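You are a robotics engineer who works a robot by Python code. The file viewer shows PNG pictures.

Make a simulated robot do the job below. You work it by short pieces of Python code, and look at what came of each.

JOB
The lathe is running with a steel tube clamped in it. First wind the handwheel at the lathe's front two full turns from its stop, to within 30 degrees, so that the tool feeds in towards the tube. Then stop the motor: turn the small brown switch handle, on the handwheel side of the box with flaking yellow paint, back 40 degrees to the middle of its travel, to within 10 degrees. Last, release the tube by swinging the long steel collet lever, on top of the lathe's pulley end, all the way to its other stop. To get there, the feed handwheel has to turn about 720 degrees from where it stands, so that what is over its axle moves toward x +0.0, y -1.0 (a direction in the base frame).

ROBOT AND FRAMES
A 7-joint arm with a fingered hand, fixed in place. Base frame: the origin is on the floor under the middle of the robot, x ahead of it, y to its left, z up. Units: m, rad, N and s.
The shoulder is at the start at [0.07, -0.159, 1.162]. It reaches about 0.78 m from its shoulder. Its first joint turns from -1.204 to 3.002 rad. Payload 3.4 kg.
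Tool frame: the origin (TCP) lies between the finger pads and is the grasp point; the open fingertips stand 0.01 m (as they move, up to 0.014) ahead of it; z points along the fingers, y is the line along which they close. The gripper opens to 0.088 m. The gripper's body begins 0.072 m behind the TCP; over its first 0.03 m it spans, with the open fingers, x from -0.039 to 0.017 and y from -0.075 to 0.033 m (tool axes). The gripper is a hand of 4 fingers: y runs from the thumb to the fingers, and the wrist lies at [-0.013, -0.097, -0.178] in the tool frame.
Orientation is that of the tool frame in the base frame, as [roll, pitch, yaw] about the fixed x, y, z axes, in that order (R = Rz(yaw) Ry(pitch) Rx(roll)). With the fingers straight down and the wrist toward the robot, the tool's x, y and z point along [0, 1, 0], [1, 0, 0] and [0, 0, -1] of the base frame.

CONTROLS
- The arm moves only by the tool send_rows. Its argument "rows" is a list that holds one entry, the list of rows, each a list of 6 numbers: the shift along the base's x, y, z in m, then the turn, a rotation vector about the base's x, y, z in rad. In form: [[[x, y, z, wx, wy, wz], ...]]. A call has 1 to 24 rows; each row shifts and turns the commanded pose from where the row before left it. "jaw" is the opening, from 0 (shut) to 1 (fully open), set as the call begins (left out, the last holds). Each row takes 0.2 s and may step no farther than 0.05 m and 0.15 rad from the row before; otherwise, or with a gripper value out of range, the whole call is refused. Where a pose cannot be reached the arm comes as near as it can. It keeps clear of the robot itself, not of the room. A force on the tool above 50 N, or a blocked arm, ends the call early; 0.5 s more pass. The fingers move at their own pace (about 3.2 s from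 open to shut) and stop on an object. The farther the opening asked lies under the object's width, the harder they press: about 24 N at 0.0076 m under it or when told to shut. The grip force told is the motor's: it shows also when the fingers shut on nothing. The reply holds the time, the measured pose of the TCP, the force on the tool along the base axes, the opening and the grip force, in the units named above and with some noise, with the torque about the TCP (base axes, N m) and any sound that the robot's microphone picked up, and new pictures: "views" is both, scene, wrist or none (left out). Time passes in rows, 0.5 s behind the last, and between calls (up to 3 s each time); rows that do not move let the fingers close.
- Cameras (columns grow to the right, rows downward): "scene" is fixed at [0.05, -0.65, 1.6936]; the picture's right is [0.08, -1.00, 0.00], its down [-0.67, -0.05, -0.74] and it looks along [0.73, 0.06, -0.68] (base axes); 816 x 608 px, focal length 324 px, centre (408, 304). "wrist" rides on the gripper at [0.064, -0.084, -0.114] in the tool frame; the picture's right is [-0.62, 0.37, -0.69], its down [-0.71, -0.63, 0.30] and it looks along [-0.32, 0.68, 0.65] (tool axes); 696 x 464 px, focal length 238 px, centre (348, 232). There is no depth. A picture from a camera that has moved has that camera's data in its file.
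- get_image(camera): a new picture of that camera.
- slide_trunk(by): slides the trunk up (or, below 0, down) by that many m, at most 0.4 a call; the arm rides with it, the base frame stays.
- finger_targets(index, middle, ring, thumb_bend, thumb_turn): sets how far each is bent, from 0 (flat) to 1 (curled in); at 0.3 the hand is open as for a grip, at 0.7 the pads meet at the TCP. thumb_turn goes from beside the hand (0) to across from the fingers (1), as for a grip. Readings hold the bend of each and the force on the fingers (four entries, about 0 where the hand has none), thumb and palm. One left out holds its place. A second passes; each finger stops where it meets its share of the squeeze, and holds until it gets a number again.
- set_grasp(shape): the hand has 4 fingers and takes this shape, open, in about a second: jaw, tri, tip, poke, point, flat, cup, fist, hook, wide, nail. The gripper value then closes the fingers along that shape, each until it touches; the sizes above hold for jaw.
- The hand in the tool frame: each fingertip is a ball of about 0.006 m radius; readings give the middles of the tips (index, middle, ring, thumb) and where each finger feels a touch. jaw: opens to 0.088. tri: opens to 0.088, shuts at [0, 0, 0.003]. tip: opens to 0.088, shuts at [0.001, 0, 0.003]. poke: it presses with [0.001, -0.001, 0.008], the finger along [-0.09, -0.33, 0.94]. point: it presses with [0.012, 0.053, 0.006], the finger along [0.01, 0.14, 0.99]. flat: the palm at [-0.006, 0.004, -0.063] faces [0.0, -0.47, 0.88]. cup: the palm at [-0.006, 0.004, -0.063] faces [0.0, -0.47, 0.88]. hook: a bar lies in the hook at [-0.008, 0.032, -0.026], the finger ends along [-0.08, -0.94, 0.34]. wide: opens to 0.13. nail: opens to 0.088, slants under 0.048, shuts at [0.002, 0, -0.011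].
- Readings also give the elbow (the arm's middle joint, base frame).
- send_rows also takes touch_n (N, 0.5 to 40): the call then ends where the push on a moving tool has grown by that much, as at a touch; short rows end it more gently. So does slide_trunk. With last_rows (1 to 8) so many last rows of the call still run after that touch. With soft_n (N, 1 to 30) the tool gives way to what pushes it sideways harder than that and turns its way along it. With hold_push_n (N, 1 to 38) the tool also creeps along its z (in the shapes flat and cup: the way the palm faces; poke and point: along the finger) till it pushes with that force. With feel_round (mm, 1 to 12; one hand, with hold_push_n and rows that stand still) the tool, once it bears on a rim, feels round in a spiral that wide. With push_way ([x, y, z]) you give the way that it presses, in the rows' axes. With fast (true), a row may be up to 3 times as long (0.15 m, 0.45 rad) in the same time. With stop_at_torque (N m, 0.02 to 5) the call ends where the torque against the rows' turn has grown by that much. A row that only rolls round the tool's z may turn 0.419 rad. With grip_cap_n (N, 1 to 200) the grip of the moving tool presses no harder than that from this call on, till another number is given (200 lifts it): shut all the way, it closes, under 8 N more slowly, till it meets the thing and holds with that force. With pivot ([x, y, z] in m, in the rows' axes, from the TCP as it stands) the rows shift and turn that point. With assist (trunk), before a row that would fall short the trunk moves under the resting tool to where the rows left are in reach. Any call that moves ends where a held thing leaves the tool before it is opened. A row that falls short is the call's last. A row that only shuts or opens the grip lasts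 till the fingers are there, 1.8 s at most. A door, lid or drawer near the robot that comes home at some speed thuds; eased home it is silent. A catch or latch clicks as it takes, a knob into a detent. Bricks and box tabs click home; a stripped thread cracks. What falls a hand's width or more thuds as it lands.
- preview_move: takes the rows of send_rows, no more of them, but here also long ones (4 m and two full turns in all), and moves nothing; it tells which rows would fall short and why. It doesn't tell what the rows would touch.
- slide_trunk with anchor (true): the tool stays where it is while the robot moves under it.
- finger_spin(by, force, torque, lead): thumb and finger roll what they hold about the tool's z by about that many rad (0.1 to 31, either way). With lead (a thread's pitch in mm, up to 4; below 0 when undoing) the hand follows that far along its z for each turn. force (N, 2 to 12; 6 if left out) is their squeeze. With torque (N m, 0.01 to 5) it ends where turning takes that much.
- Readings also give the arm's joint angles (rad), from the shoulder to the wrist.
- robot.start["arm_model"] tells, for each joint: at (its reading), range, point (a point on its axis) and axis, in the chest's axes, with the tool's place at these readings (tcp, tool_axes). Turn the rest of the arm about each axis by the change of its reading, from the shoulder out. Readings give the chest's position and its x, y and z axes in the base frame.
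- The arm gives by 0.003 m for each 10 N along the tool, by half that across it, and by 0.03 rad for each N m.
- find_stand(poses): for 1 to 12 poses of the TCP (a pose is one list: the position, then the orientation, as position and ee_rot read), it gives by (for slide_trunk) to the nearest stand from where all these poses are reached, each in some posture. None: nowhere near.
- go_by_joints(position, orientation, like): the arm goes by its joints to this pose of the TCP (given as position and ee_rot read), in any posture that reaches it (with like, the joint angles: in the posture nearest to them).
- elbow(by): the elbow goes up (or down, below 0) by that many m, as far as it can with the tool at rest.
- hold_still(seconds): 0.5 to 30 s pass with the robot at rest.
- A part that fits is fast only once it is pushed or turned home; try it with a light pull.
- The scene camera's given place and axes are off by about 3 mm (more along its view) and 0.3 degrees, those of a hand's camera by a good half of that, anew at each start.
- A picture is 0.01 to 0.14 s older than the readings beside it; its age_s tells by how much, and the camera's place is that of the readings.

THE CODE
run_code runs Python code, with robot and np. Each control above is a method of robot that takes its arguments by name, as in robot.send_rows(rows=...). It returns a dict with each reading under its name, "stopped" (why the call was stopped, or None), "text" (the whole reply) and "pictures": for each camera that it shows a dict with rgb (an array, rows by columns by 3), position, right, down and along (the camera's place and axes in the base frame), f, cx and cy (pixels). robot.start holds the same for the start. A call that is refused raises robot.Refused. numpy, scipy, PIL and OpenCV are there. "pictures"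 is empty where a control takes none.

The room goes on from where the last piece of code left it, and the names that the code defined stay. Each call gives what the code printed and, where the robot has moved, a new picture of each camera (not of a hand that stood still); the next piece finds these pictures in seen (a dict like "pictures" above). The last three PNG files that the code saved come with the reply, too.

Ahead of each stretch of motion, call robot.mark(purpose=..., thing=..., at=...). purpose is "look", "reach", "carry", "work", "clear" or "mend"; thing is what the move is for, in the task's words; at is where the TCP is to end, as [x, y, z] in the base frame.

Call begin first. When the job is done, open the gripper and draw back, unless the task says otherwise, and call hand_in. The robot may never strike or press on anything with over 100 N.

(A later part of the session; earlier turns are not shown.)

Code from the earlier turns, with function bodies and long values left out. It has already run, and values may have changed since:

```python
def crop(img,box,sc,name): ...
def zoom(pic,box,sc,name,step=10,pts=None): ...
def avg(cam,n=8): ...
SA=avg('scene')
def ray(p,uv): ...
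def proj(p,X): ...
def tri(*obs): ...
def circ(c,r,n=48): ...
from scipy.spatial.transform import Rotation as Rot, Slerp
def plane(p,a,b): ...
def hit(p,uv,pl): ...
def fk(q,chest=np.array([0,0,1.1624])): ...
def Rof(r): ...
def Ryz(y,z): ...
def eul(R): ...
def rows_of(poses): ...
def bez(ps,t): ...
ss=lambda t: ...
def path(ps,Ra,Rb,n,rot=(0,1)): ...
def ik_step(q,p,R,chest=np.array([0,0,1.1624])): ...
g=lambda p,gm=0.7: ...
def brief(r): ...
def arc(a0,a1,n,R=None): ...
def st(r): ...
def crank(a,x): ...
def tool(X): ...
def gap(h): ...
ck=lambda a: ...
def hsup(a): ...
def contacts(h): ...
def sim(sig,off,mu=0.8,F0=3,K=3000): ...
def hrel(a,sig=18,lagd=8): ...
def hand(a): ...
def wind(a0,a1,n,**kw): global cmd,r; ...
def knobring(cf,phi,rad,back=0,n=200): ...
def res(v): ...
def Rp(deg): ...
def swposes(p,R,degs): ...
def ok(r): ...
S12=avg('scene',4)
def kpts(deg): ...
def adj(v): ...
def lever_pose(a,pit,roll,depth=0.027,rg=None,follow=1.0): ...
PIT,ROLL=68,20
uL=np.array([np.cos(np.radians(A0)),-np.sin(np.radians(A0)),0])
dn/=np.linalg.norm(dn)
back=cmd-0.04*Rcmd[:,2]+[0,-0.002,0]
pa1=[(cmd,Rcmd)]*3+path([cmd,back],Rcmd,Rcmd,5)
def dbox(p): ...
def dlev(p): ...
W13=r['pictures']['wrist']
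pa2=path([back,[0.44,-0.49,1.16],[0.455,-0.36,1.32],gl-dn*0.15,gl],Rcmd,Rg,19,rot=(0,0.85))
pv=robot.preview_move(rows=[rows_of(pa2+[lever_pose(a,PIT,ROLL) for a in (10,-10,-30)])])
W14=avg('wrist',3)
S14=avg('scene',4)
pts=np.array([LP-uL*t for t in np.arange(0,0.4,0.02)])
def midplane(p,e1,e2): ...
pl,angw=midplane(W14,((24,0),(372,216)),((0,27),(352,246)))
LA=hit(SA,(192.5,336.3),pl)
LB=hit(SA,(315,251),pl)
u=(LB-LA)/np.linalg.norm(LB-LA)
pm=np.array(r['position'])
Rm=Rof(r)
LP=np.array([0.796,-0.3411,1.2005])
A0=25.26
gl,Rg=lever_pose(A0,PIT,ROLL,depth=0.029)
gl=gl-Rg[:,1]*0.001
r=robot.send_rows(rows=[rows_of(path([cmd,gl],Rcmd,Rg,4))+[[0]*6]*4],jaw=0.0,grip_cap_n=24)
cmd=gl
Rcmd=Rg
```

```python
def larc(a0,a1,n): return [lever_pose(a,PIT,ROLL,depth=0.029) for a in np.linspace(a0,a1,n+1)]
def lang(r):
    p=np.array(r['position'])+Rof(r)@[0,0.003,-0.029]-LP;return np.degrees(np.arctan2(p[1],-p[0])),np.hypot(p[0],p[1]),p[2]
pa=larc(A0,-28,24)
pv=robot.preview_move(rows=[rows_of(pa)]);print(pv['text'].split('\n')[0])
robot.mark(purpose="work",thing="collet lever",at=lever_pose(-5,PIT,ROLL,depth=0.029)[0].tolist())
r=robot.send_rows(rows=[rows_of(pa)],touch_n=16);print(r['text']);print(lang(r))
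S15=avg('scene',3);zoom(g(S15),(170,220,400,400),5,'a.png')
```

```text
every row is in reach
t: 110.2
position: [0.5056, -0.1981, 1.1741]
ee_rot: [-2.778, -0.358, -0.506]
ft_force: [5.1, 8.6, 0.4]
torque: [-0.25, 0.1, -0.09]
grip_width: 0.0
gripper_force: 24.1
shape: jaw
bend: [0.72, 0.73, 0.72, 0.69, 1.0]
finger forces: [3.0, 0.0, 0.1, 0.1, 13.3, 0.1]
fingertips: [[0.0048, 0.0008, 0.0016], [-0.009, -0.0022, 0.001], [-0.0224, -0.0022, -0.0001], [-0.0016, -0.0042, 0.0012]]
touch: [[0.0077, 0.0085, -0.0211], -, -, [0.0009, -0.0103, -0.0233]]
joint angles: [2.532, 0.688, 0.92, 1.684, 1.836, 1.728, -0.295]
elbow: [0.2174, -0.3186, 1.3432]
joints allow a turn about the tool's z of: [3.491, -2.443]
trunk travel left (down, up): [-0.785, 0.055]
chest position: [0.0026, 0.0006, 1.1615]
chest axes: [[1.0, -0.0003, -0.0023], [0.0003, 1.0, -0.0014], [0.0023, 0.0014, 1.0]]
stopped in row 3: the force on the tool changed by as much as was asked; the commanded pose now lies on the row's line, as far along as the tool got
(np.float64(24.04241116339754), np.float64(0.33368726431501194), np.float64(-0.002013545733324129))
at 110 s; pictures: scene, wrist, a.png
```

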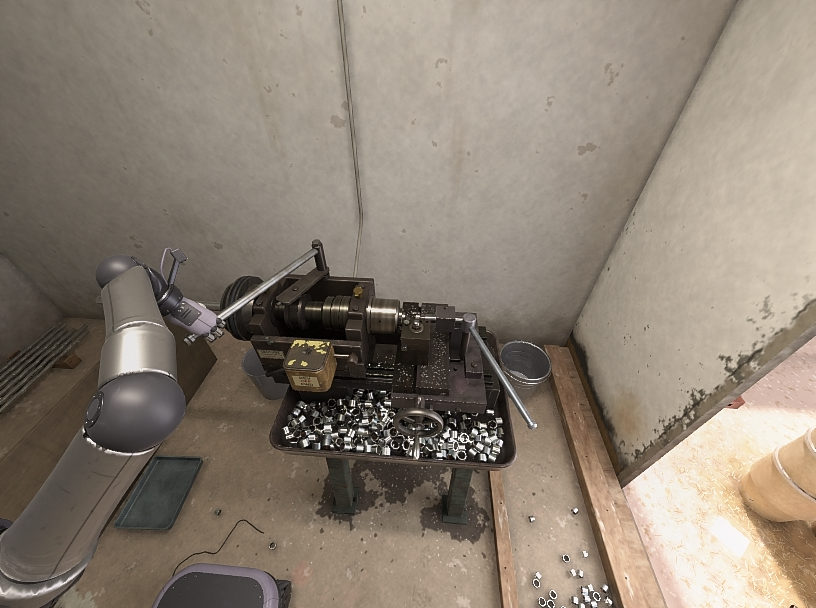

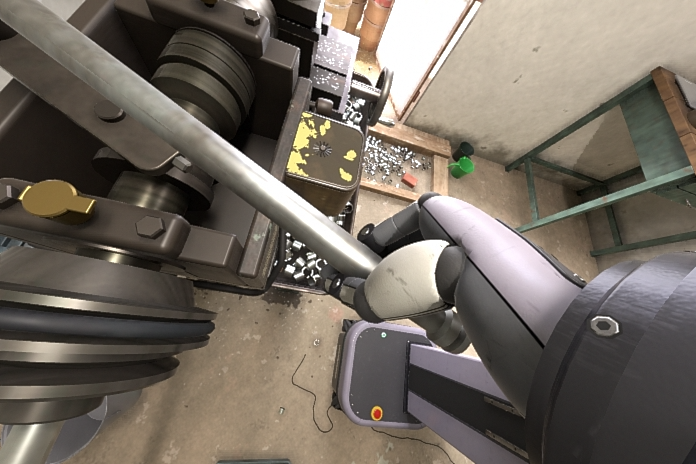

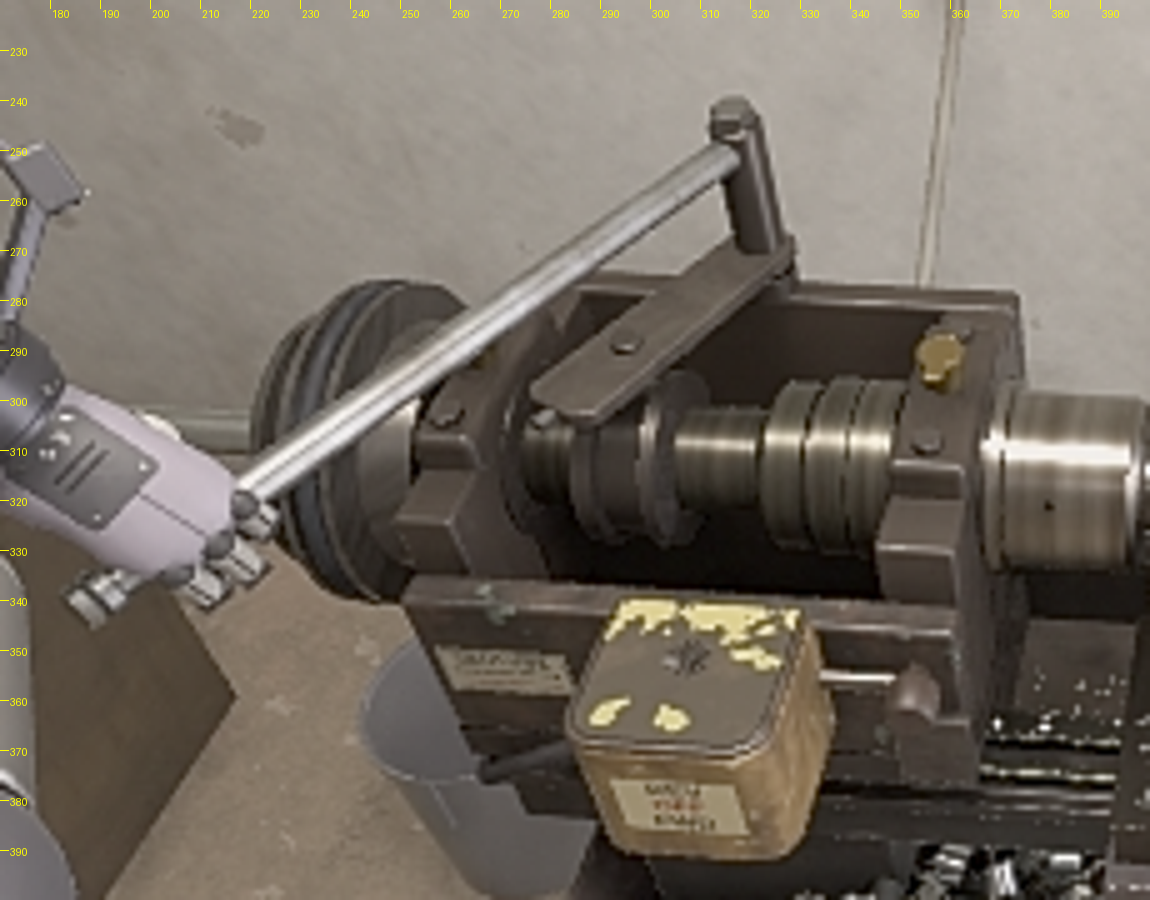

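```python
import cv2
a=np.float32(S12['rgb'][328:348,178:196].mean(2));b=np.float32(S15['rgb'][320:356,170:204].mean(2))
a=cv2.resize(a,None,fx=8,fy=8,interpolation=cv2.INTER_CUBIC);b=cv2.resize(b,None,fx=8,fy=8,interpolation=cv2.INTER_CUBIC)
m=cv2.matchTemplate(b,a,cv2.TM_CCOEFF_NORMED);print(np.array(cv2.minMaxLoc(m)[3])/8-8)
le=lambda a,t=0.39:LP+t*np.array([-np.cos(np.radians(a)),np.sin(np.radians(a)),0])
print('px/deg',proj(SA,le(A0-1))-proj(SA,le(A0)))
W15=avg('wrist',4)
zoom(g(W15,0.55),(0,0,320,300),4,'a.png',step=20);zoom(g(S15,0.55),(245,260,365,345),10,'b.png')
```

```text
[1.375 1.   ]
px/deg [2.1388 1.2611]
at 110 s; pictures: a.png, b.png
```

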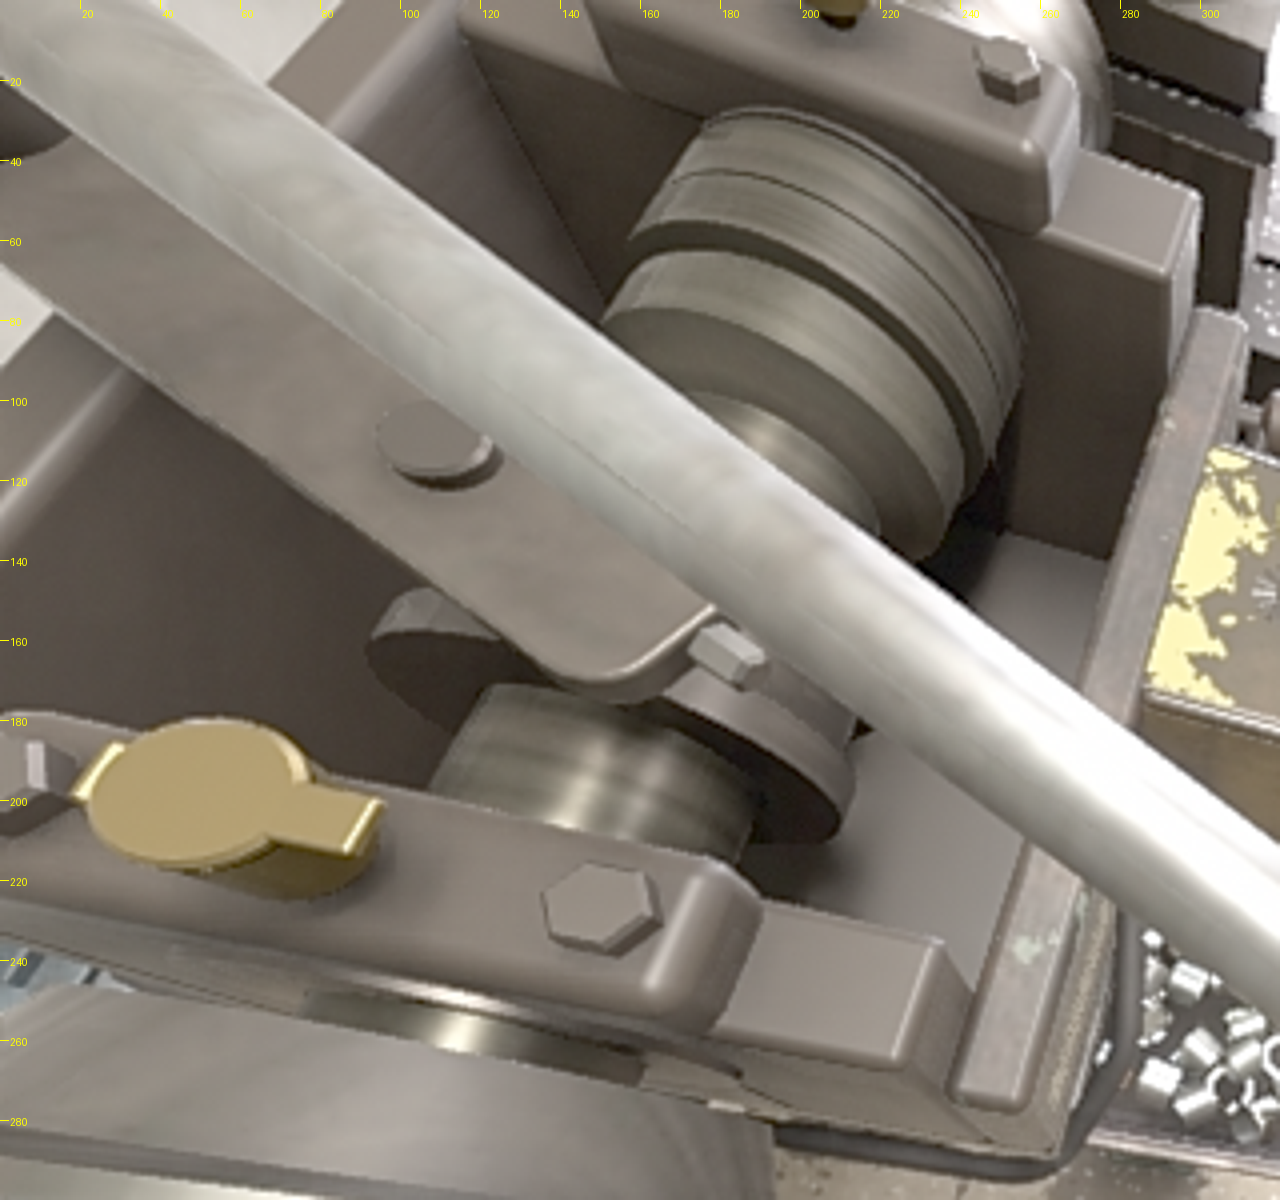

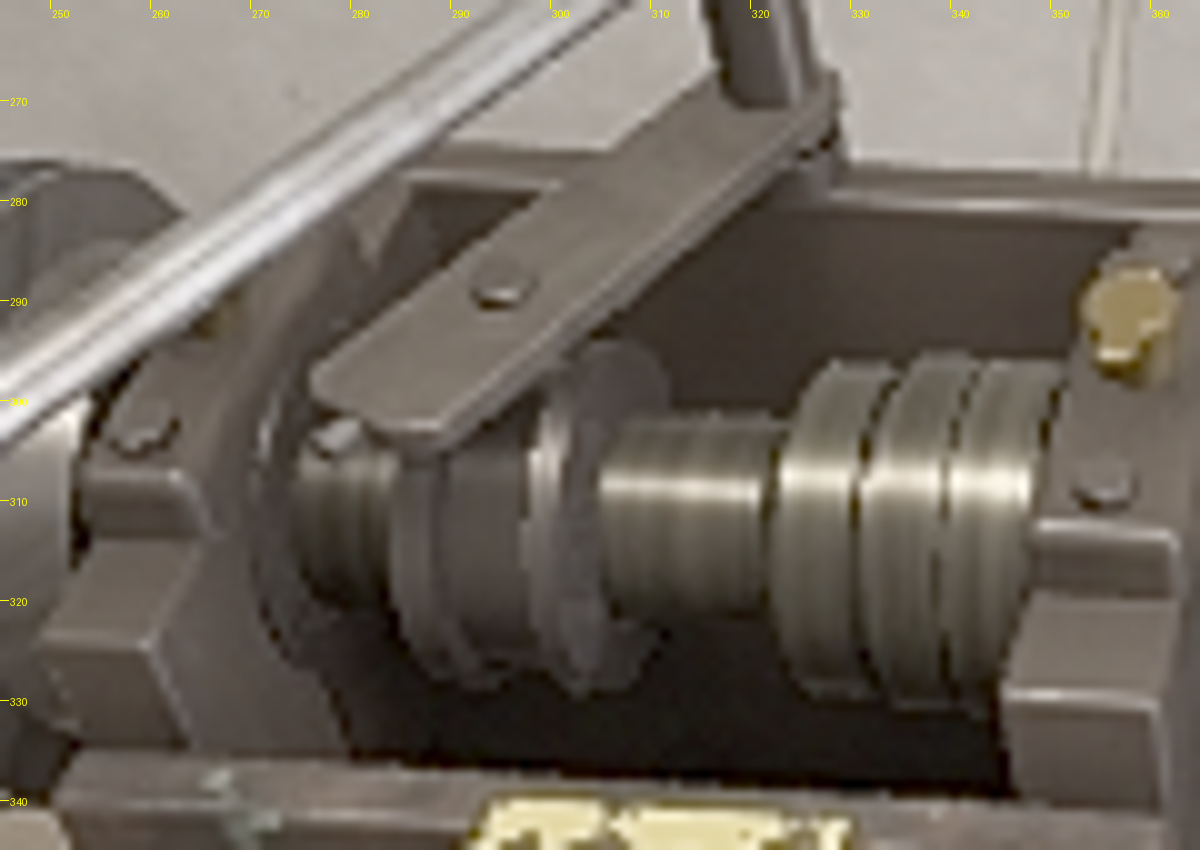

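```python
def swing(a1,n,**kw):
    global r
    a0=lang(r)[0];Rn=Rof(r)
    pa=larc(a0,a1,n);w=Rot.from_matrix(Rn@pa[0][1].T).as_rotvec()
    pa=[(p,Rot.from_rotvec(w*max(0,1-i/4)).as_matrix()@R) for i,(p,R) in enumerate(pa)]
    r=robot.send_rows(rows=[rows_of(pa)],**kw);print(r['text']);print(lang(r))
swing(-26,24,touch_n=20)
S16=avg('scene',3);zoom(g(S16),(170,220,400,400),5,'a.png')
```

```text
t: 116.7
position: [0.4733, -0.3254, 1.1739]
ee_rot: [-2.777, -0.36, -0.11]
ft_force: [1.7, 12.7, 0.2]
torque: [-0.3, 0.09, -0.13]
grip_width: 0.0
gripper_force: 24.2
shape: jaw
bend: [0.72, 0.73, 0.72, 0.7, 1.0]
finger forces: [2.2, 0.0, 0.0, 0.0, 14.9, 0.0]
fingertips: [[0.0043, -0.0005, 0.0014], [-0.0087, -0.0045, 0.0008], [-0.0224, -0.0022, -0.0001], [-0.0016, -0.0042, 0.0012]]
touch: [[0.0075, 0.0068, -0.021], -, -, [0.0014, -0.0117, -0.0231]]
joint angles: [2.735, 1.182, 0.819, 1.81, 1.581, 1.702, -0.967]
elbow: [0.1392, -0.4086, 1.2667]
joints allow a turn about the tool's z of: [4.189, -1.745]
trunk travel left (down, up): [-0.785, 0.055]
chest position: [0.0012, 0.0021, 1.1628]
chest axes: [[1.0, -0.0004, -0.0016], [0.0004, 1.0, -0.0022], [0.0016, 0.0022, 1.0]]
stopped in row 13: the force on the tool changed by as much as was asked; the commanded pose now lies on the row's line, as far along as the tool got
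(np.float64(0.6262288590038875), np.float64(0.33327496620884756), np.float64(-0.0022441300672710884))
at 117 s; pictures: scene, wrist, a.png
```

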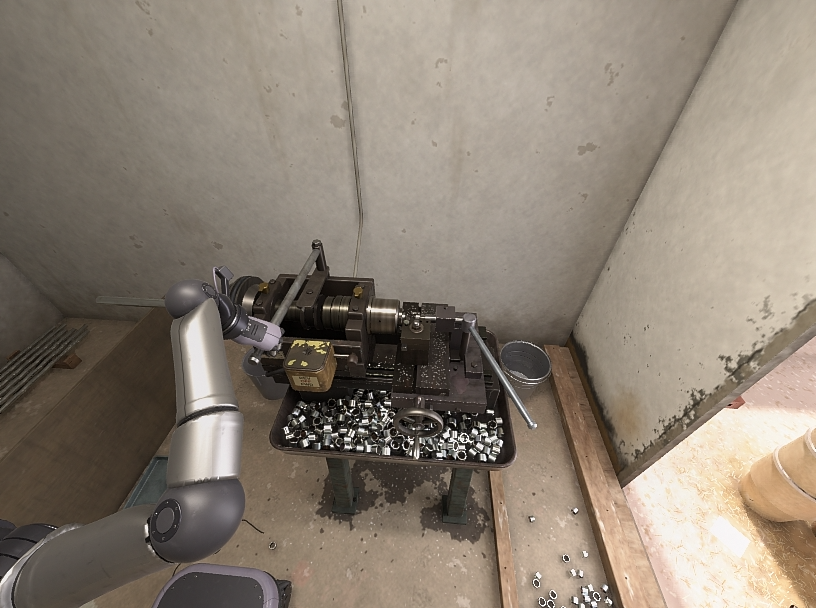

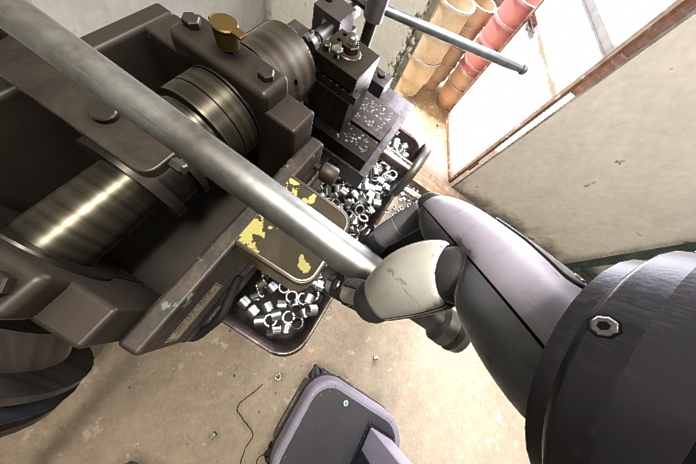

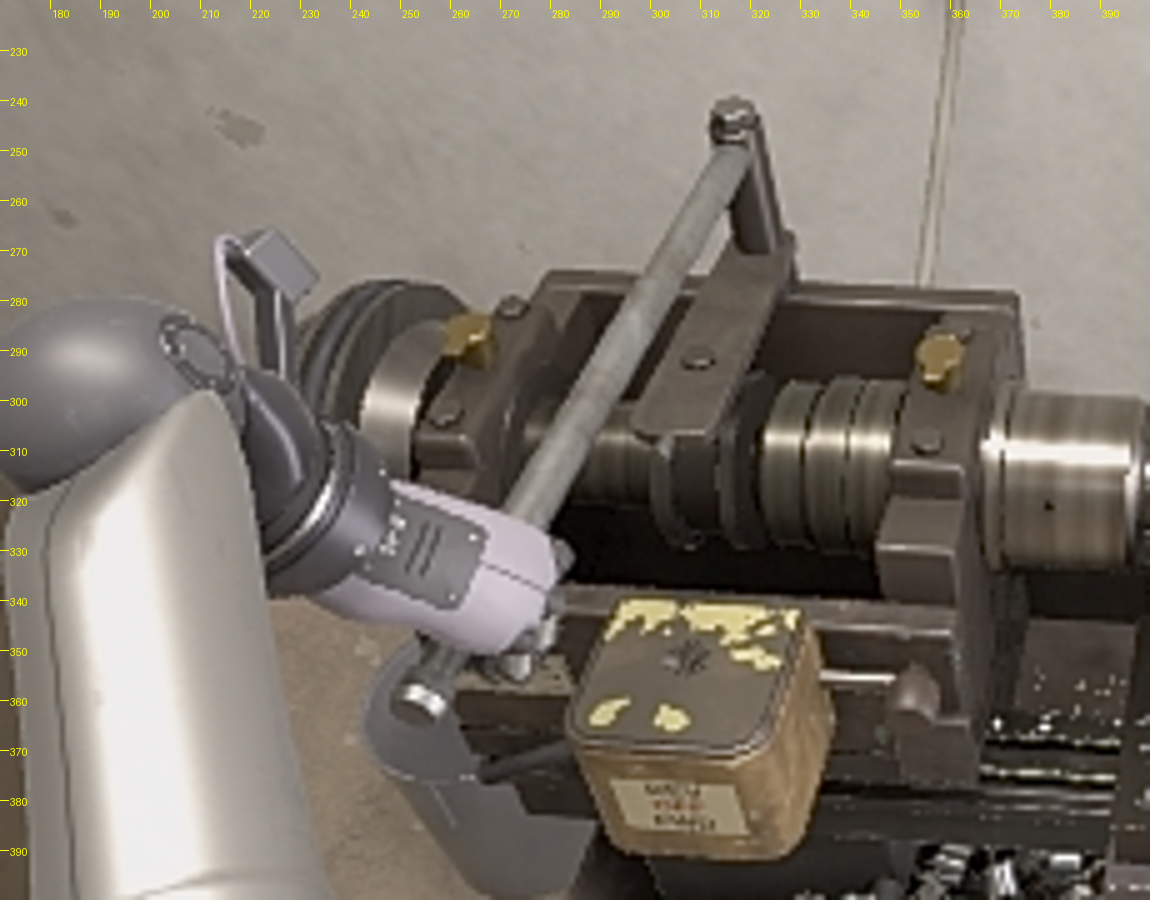

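```python
plz=([0,0,1.2005],np.array([0,0,1.]))
for nm,uv in (('start',(187.0,339.7)),('now',(255.3,359.3))):
    p=hit(SA,uv,plz)-LP;print(nm,np.degrees(np.arctan2(p[1],-p[0])),np.hypot(*p[:2]))
W16=avg('wrist',4)
zoom(g(W16,0.55),(0,0,380,300),3,'a.png',step=20)
zoom(g(S16,0.55),(235,235,365,375),8,'b.png',pts=proj(SA,np.array([le(0,t) for t in np.arange(0,0.41,0.02)])))
zoom(g(S12,0.55),(170,235,335,355),7,'c.png',pts=proj(SA,np.array([le(25,t) for t in np.arange(0,0.41,0.02)])))
```

```text
start 25.52876412364869 0.38828867543234863
now 1.4168875224774196 0.3876360982154856
at 117 s; pictures: a.png, b.png, c.png
```

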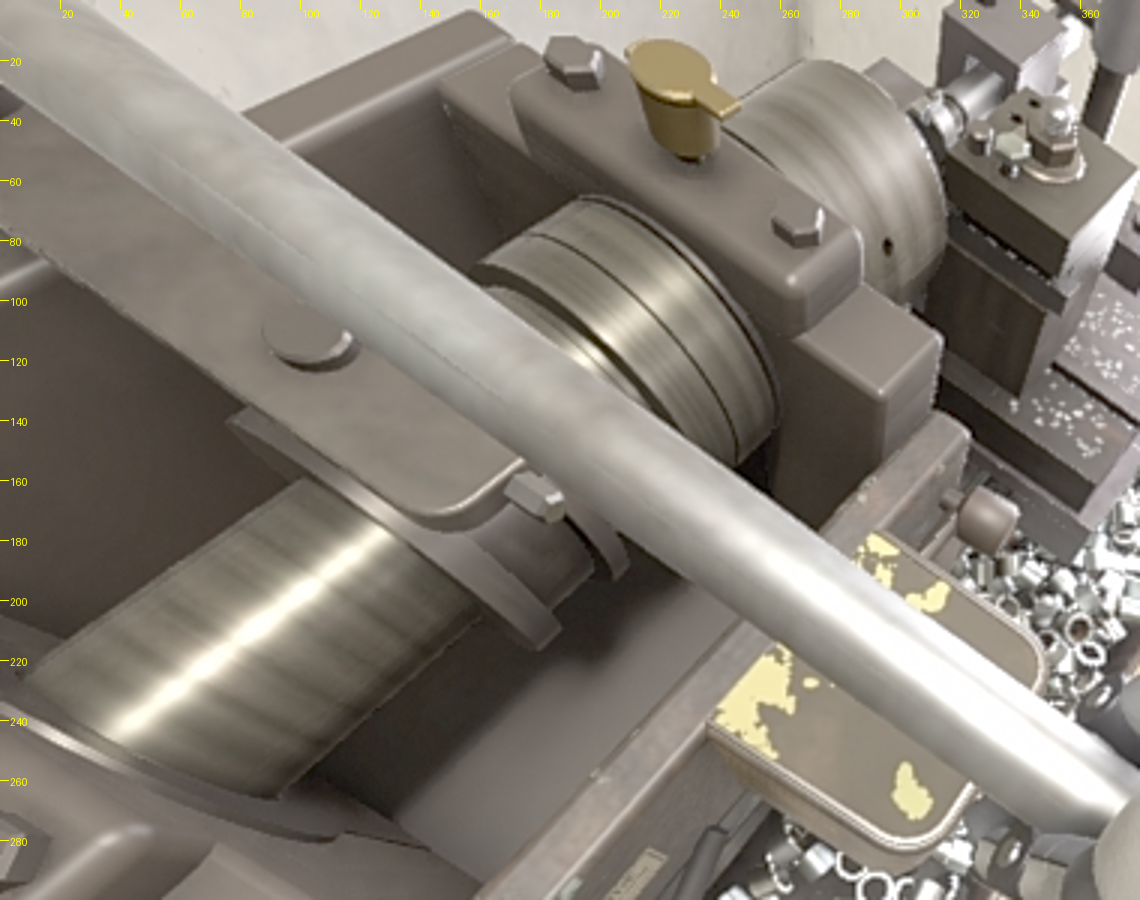

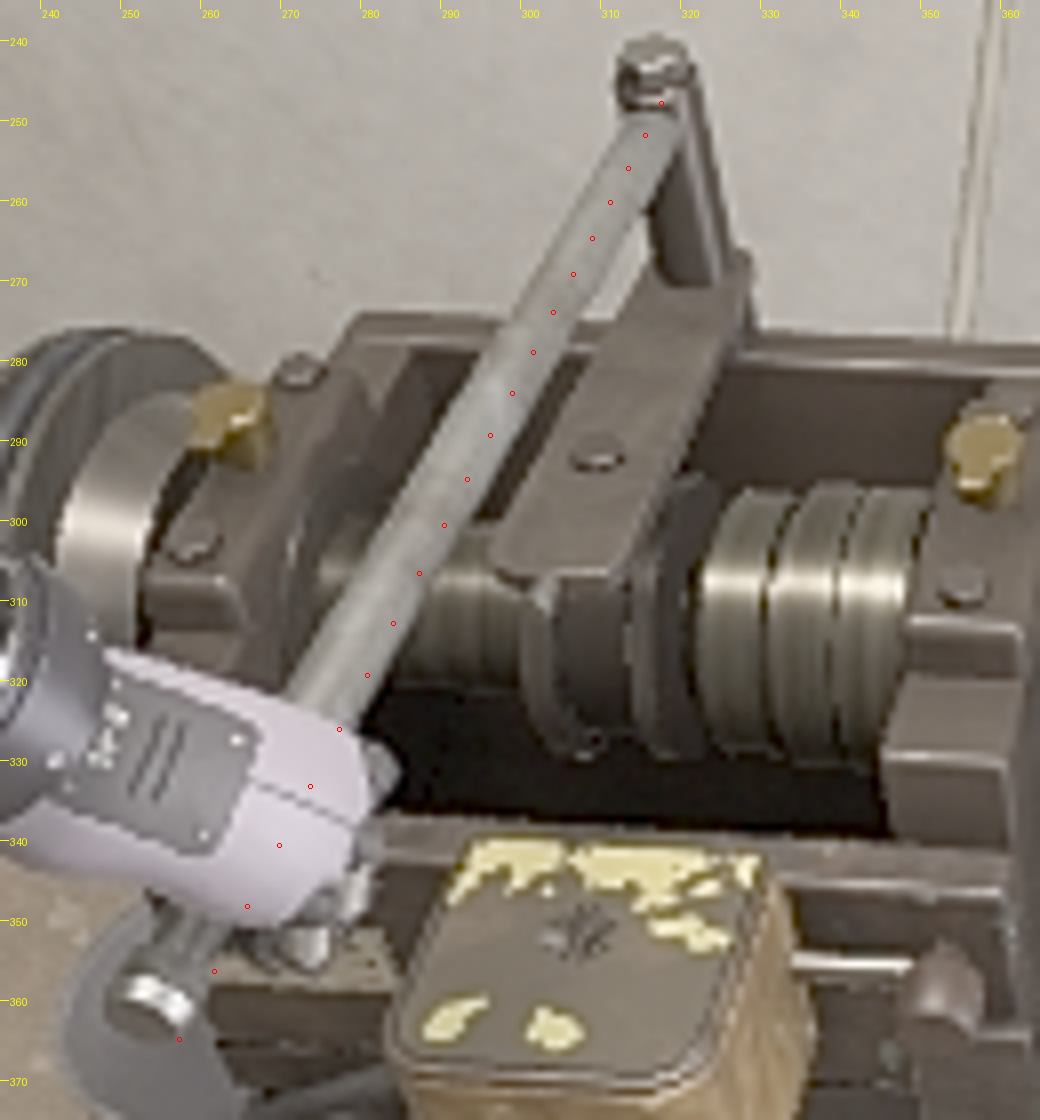

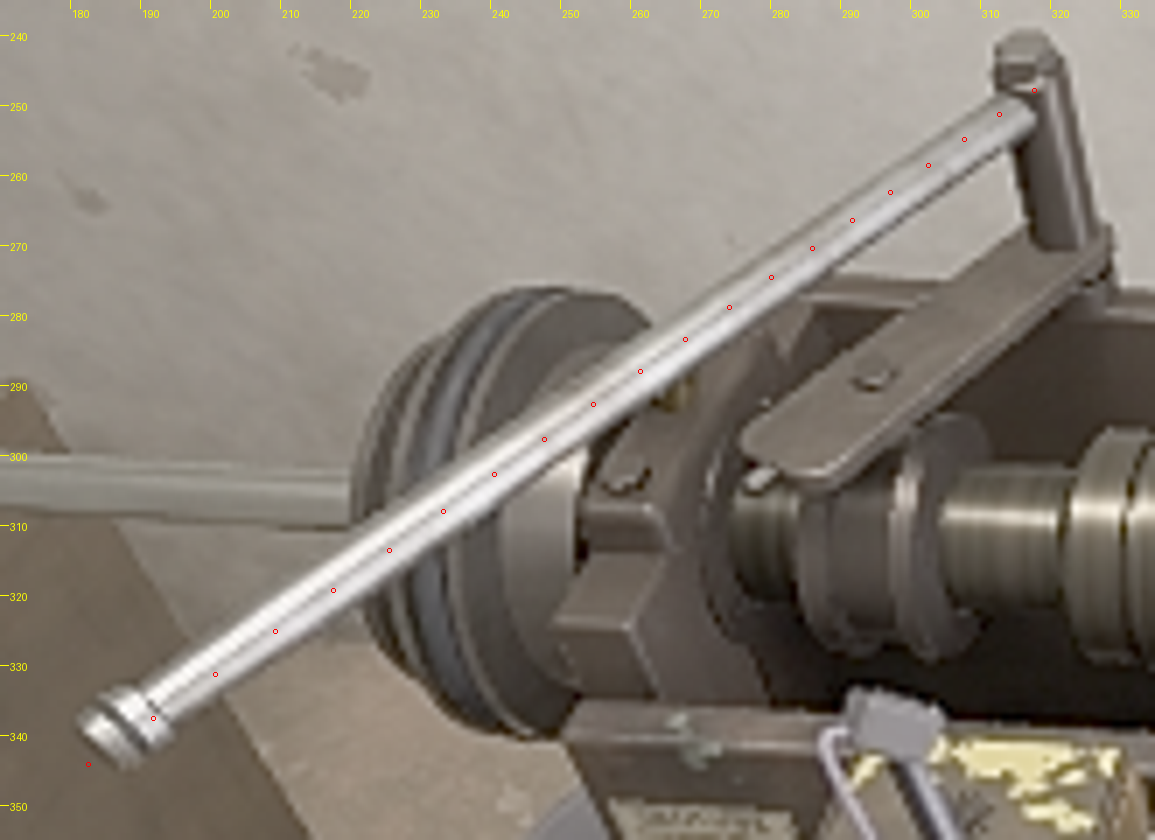

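```python
a0=lang(r)[0]
pa=[(p,Rg) for p,R in larc(a0,a0-1.9,4)]
robot.mark(purpose="work",thing="collet lever",at=r['position'])
r=robot.send_rows(rows=[rows_of(pa)]);print(r['text']);print(lang(r))
S17=avg('scene',3)
def shift(A,B,x0=248,y0=353,w=16,h=14,m_=12):
    a=np.float32(A['rgb'][y0:y0+h,x0:x0+w].mean(2));b=np.float32(B['rgb'][y0-m_:y0+h+m_,x0-m_:x0+w+m_].mean(2))
    a=cv2.resize(a,None,fx=8,fy=8,interpolation=cv2.INTER_CUBIC);b=cv2.resize(b,None,fx=8,fy=8,interpolation=cv2.INTER_CUBIC)
    return np.array(cv2.minMaxLoc(cv2.matchTemplate(b,a,cv2.TM_CCOEFF_NORMED))[3])/8-m_
print(shift(S16,S17),'px/deg',proj(SA,le(0))-proj(SA,le(1)))
zoom(g(S17,0.55),(235,235,365,375),8,'b.png',pts=proj(SA,np.array([le(0,t) for t in np.arange(0,0.41,0.02)])))
```

```text
t: 117.8
position: [0.4733, -0.3259, 1.1741]
ee_rot: [-2.779, -0.363, -0.096]
ft_force: [3.6, 26.5, -0.2]
torque: [-0.62, 0.08, -0.25]
grip_width: 0.0
gripper_force: 24.0
shape: jaw
bend: [0.72, 0.73, 0.72, 0.69, 1.0]
finger forces: [1.8, 0.0, 0.0, 0.0, 27.3, 0.1]
fingertips: [[0.0051, -0.0007, 0.0026], [-0.0087, -0.0045, 0.0008], [-0.0224, -0.0022, -0.0001], [-0.0016, -0.0042, 0.0012]]
touch: [[0.0078, 0.0068, -0.0206], -, -, [0.001, -0.0108, -0.0231]]
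joint angles: [2.742, 1.201, 0.815, 1.806, 1.571, 1.696, -0.993]
elbow: [0.1359, -0.4101, 1.2649]
joints allow a turn about the tool's z of: [4.189, -1.745]
trunk travel left (down, up): [-0.785, 0.055]
chest position: [0.0023, 0.007, 1.1627]
chest axes: [[1.0, 0.0007, -0.0017], [-0.0007, 1.0, -0.0056], [0.0017, 0.0056, 1.0]]
(np.float64(0.5254885020436717), np.float64(0.3331762103945587), np.float64(-0.002047217500376064))
[0. 0.] px/deg [3.4782 0.2478]
at 118 s; pictures: scene, wrist, b.png
```

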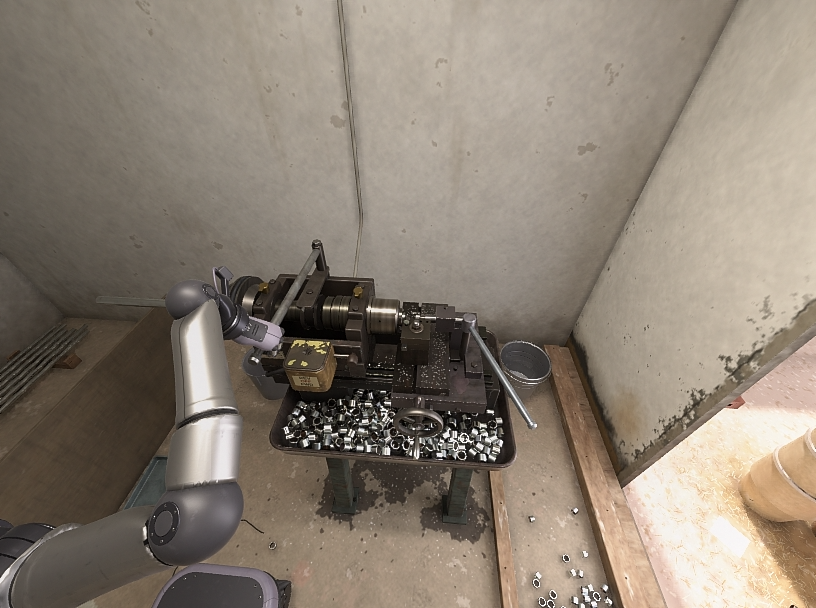

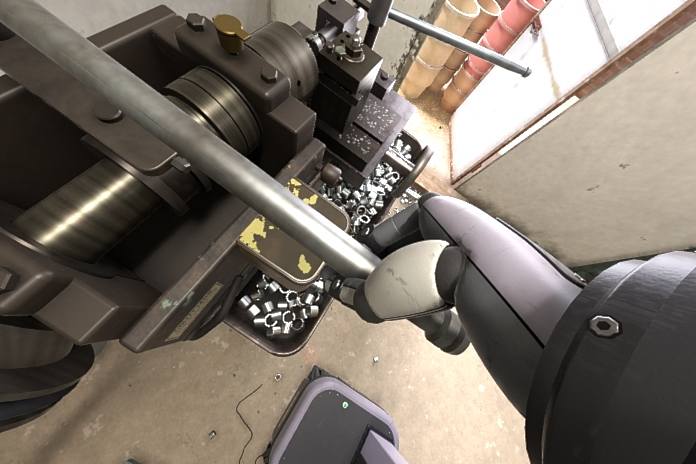

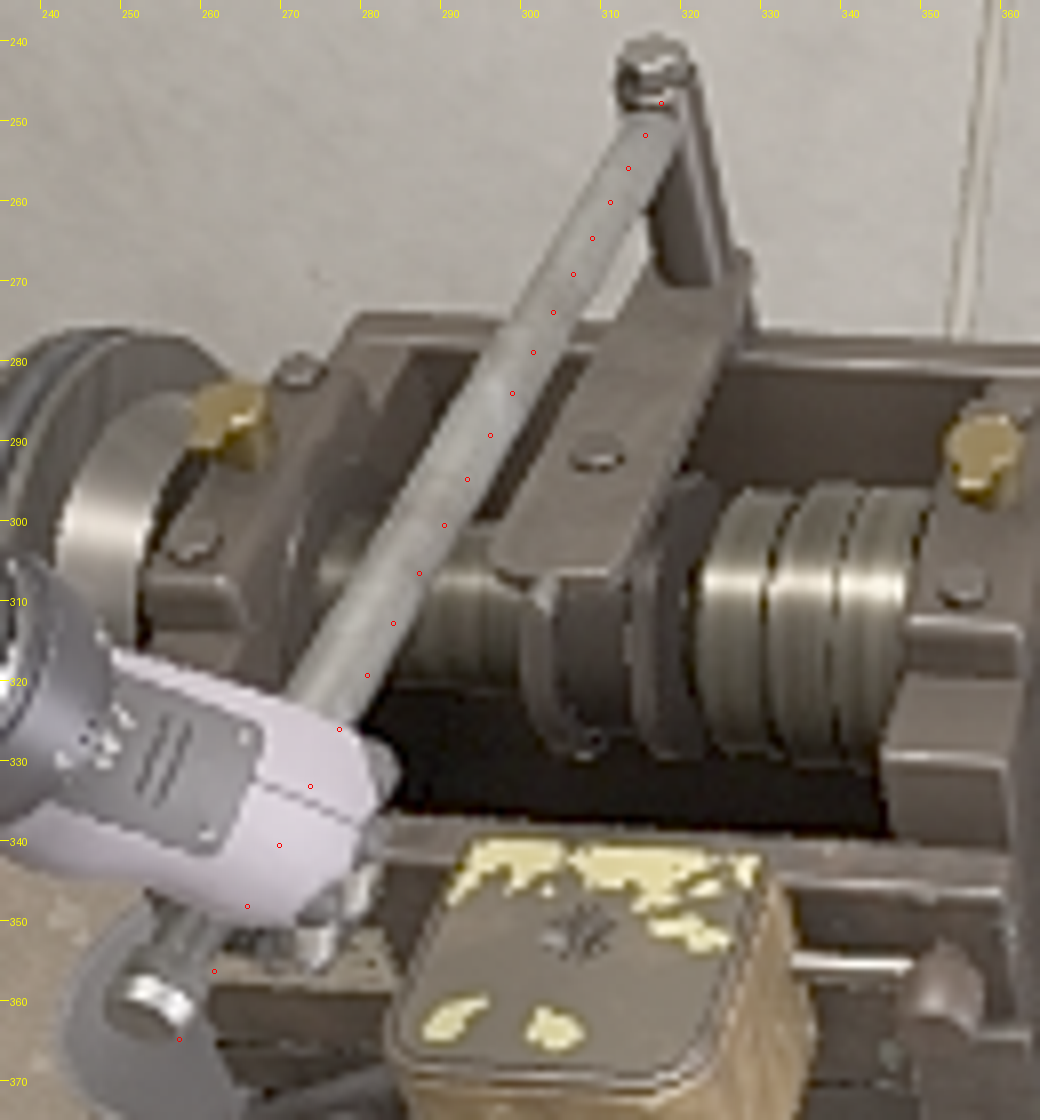

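```python
Rn=Rof(r);p_=np.array(r['position'])+[0,-0.018,0]
uL=np.array([np.cos(np.radians(1.2)),-np.sin(np.radians(1.2)),0]);dn=Rn[:,2]-uL*(Rn[:,2]@uL);dn/=np.linalg.norm(dn)
p1=p_+[0.001,0.019,0];p2=np.array([0.385,-0.37,1.29])
pa=path([p_,p1],Rn,Rn,7)+path([p1,p1-dn*0.08,p2],Rn,Rn,10)[1:]
pv=robot.preview_move(rows=[rows_of(pa)]);print(pv['text'])
assert 'every row is in reach' in pv['text']
robot.mark(purpose="clear",thing="collet lever",at=p2.tolist())
r=robot.send_rows(rows=[rows_of(pa)],jaw=1.0);brief(r)
S18=avg('scene',6);print('lever shift',shift(S16,S18))
print('crank shift',shift(SA,S18,412,440,11,20,6))
zoom(g(S18),(225,230,545,480),4,'a.png')
zoom(g(S18),(325,290,455,470),6,'b.png',pts=proj(S18,kpts(0)))
```

```text
would fall short: row 15, 16, 17 (row 15: joint 1, 6 at its end (1 is at the shoulder); short by 0.008 m and 0.0 rad; another posture of the arm reaches the last pose; with assist the robot looks for a place from which the rows are in reach)
fingertips at the last pose, as now bent (base frame): [[0.385, -0.367, 1.293], [0.372, -0.363, 1.29], [0.359, -0.363, 1.285], [0.379, -0.364, 1.293]]
Traceback (most recent call last):
  File "code41", line 7, in <module>
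    assert 'every row is in reach' in pv['text']
           ^^^^^^^^^^^^^^^^^^^^^^^^^^^^^^^^^^^^^
AssertionError
at 118 s; pictures: scene, wrist
```

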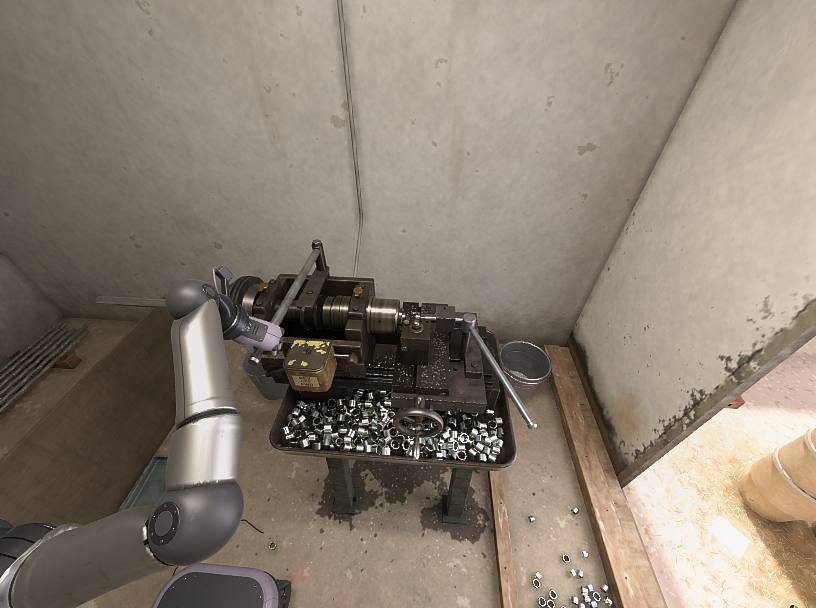

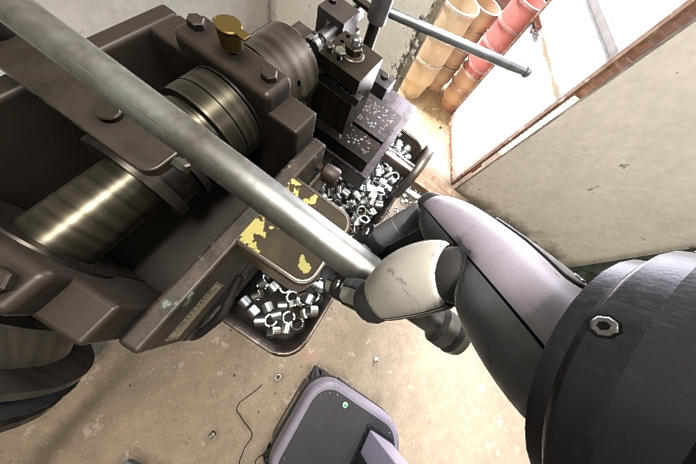

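```python
for p2,pit in (([0.42,-0.37,1.32],55),([0.44,-0.37,1.32],45),([0.46,-0.36,1.32],45),([0.47,-0.35,1.30],50)):
    p2=np.array(p2);R2=lever_pose(0,pit,ROLL+10)[1]
    pa=path([p_,p1],Rn,Rn,7)+path([p1,p1-dn*0.08,p2],Rn,R2,11,rot=(0.3,1))[1:]
    pv=robot.preview_move(rows=[rows_of(pa)]);print(p2,pit,pv['text'].split('\n')[0])
    if 'every row is in reach' in pv['text']: break
assert 'every row is in reach' in pv['text']
robot.mark(purpose="clear",thing="collet lever",at=p2.tolist())
r=robot.send_rows(rows=[rows_of(pa)],jaw=1.0);brief(r)
S18=avg('scene',6);print('lever shift',shift(S16,S18))
print('crank shift',shift(SA,S18,412,440,11,20,6))
zoom(g(S18),(225,230,545,480),4,'a.png',pts=proj(SA,np.array([le(1.4,t) for t in np.arange(0,0.40,0.03)])))
zoom(g(S18),(325,290,455,470),6,'b.png',pts=proj(S18,kpts(0)))
```

```text
[ 0.42 -0.37  1.32] 55 every row is in reach
{'stopped': None, 't': 121.8, 'position': [0.4165, -0.3673, 1.3234], 'ee_rot': [-2.504, -0.514, -0.353], 'ft_force': [-0.3, -0.2, -0.9], 'torque': [-0.01, -0.01, -0.04], 'grip_width': 0.0809, 'gripper_force': 0.0, 'shape': 'jaw', 'bend': [0.32, 0.3, 0.3, 0.36, 0.97], 'finger forces': [0.0, 0.0, 0.0, 0.1, 0.0, 0.1], 'fingertips': [[0.0045, 0.0475, 0.0027], [-0.0095, 0.0499, 0.0044], [-0.0233, 0.0496, -0.0003], [0.0002, -0.0496, 0.0011]], 'joint angles': [2.82, 1.225, 1.197, 1.553, 1.63, 1.976, -1.005], 'elbow': [0.1189, -0.4115, 1.2714], "joints allow a turn about the tool's z of": [0.349, -1.92], 'chest position': [0.0008, -0.0021, 1.1606]}
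lever shift [-0.125  0.   ]
crank shift [-1.625  0.   ]
at 123 s; pictures: scene, wrist, a.png, b.png
```

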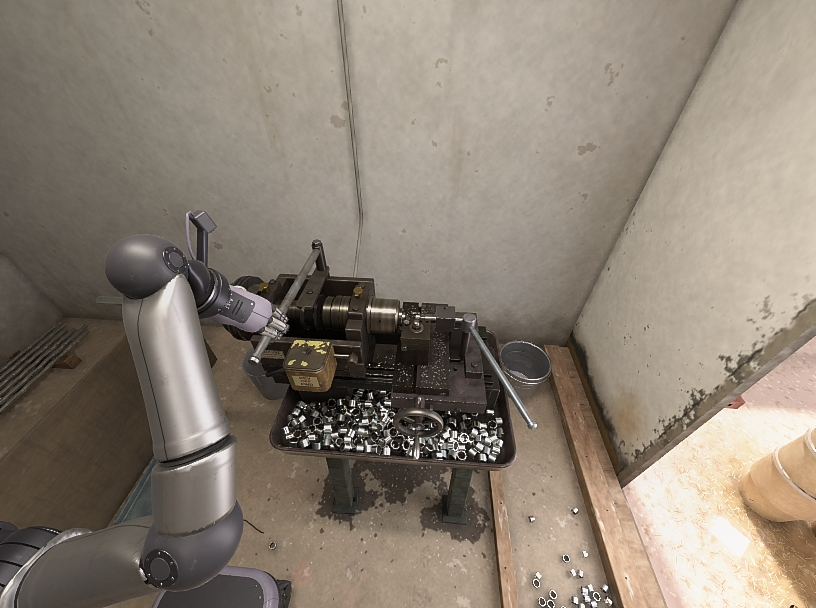

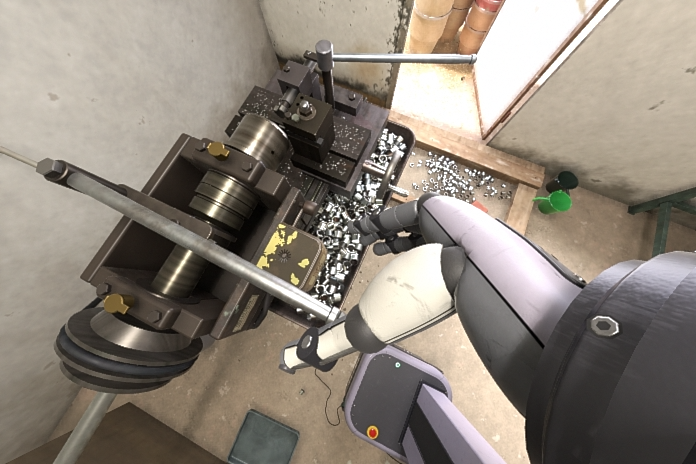

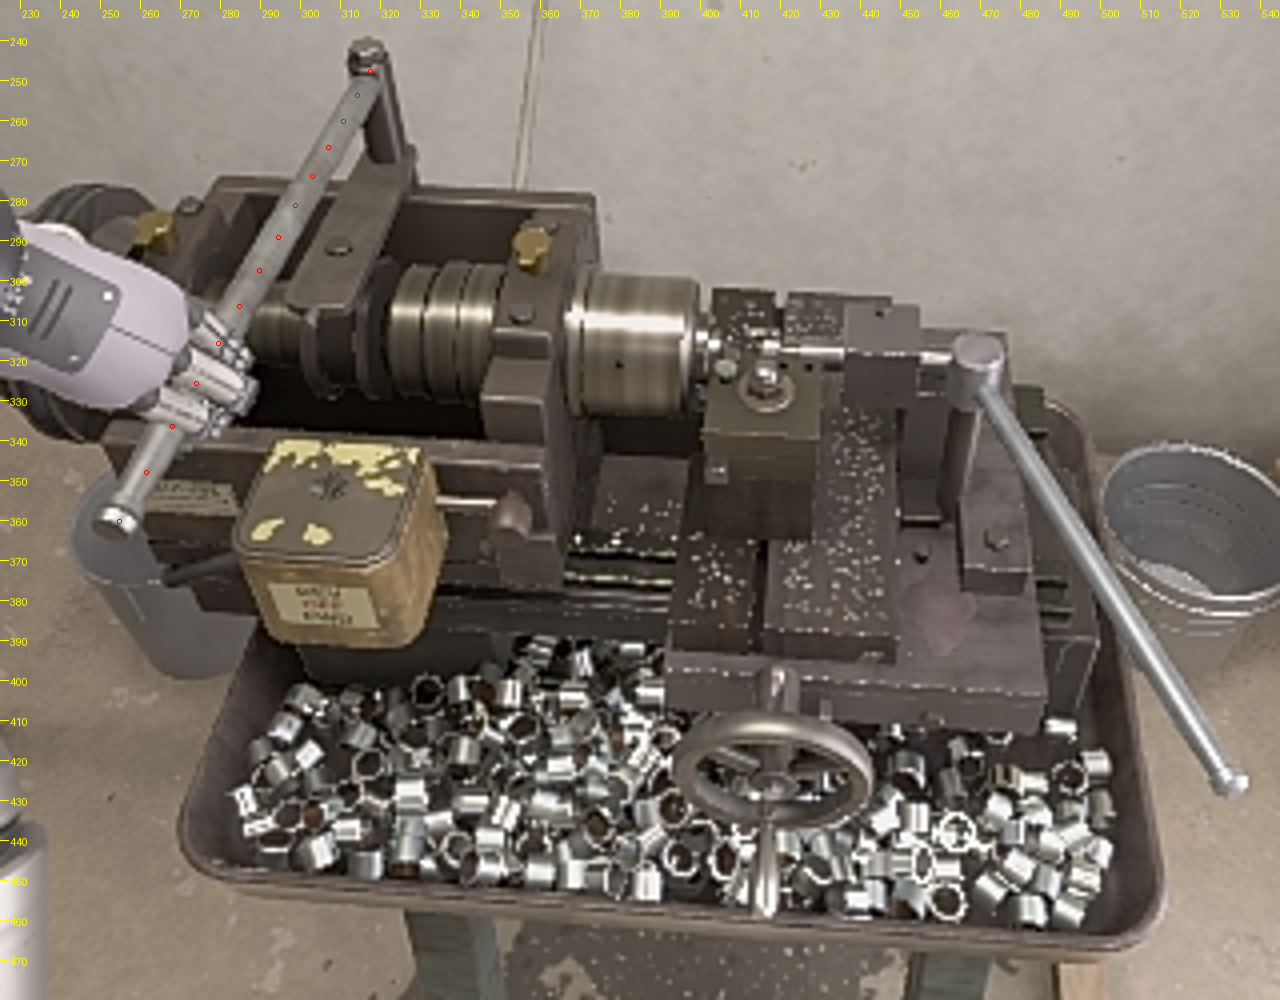

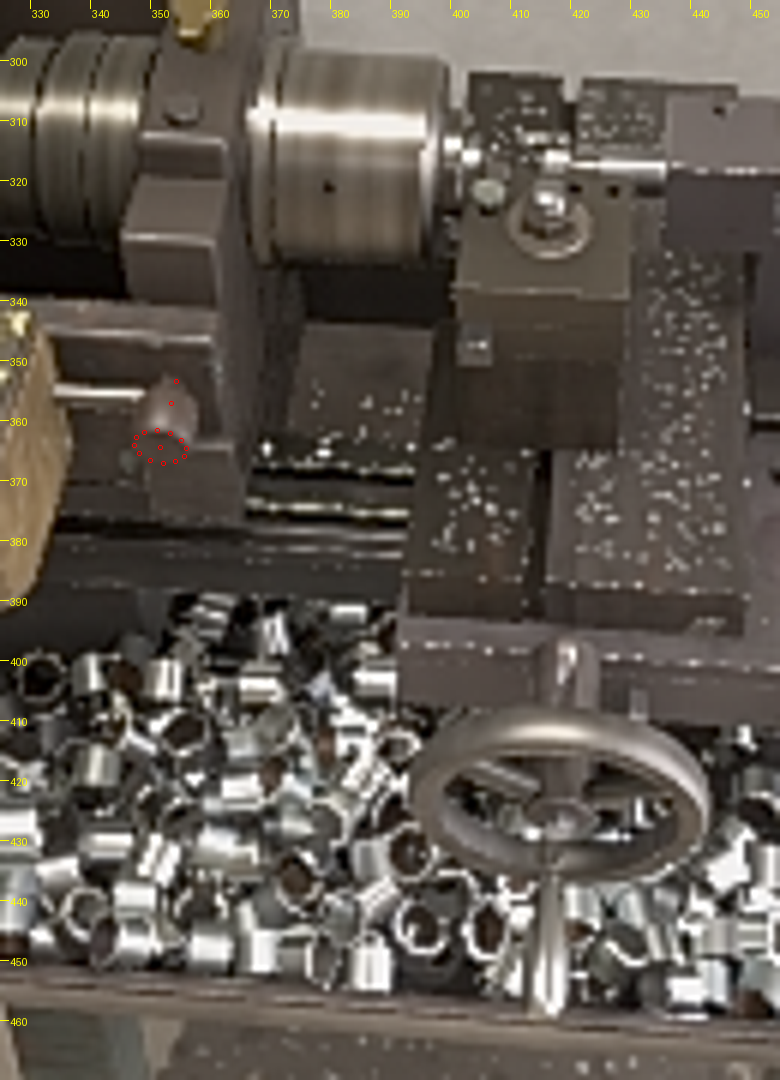

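Request:
hand_in()

```text
Handed in.
```

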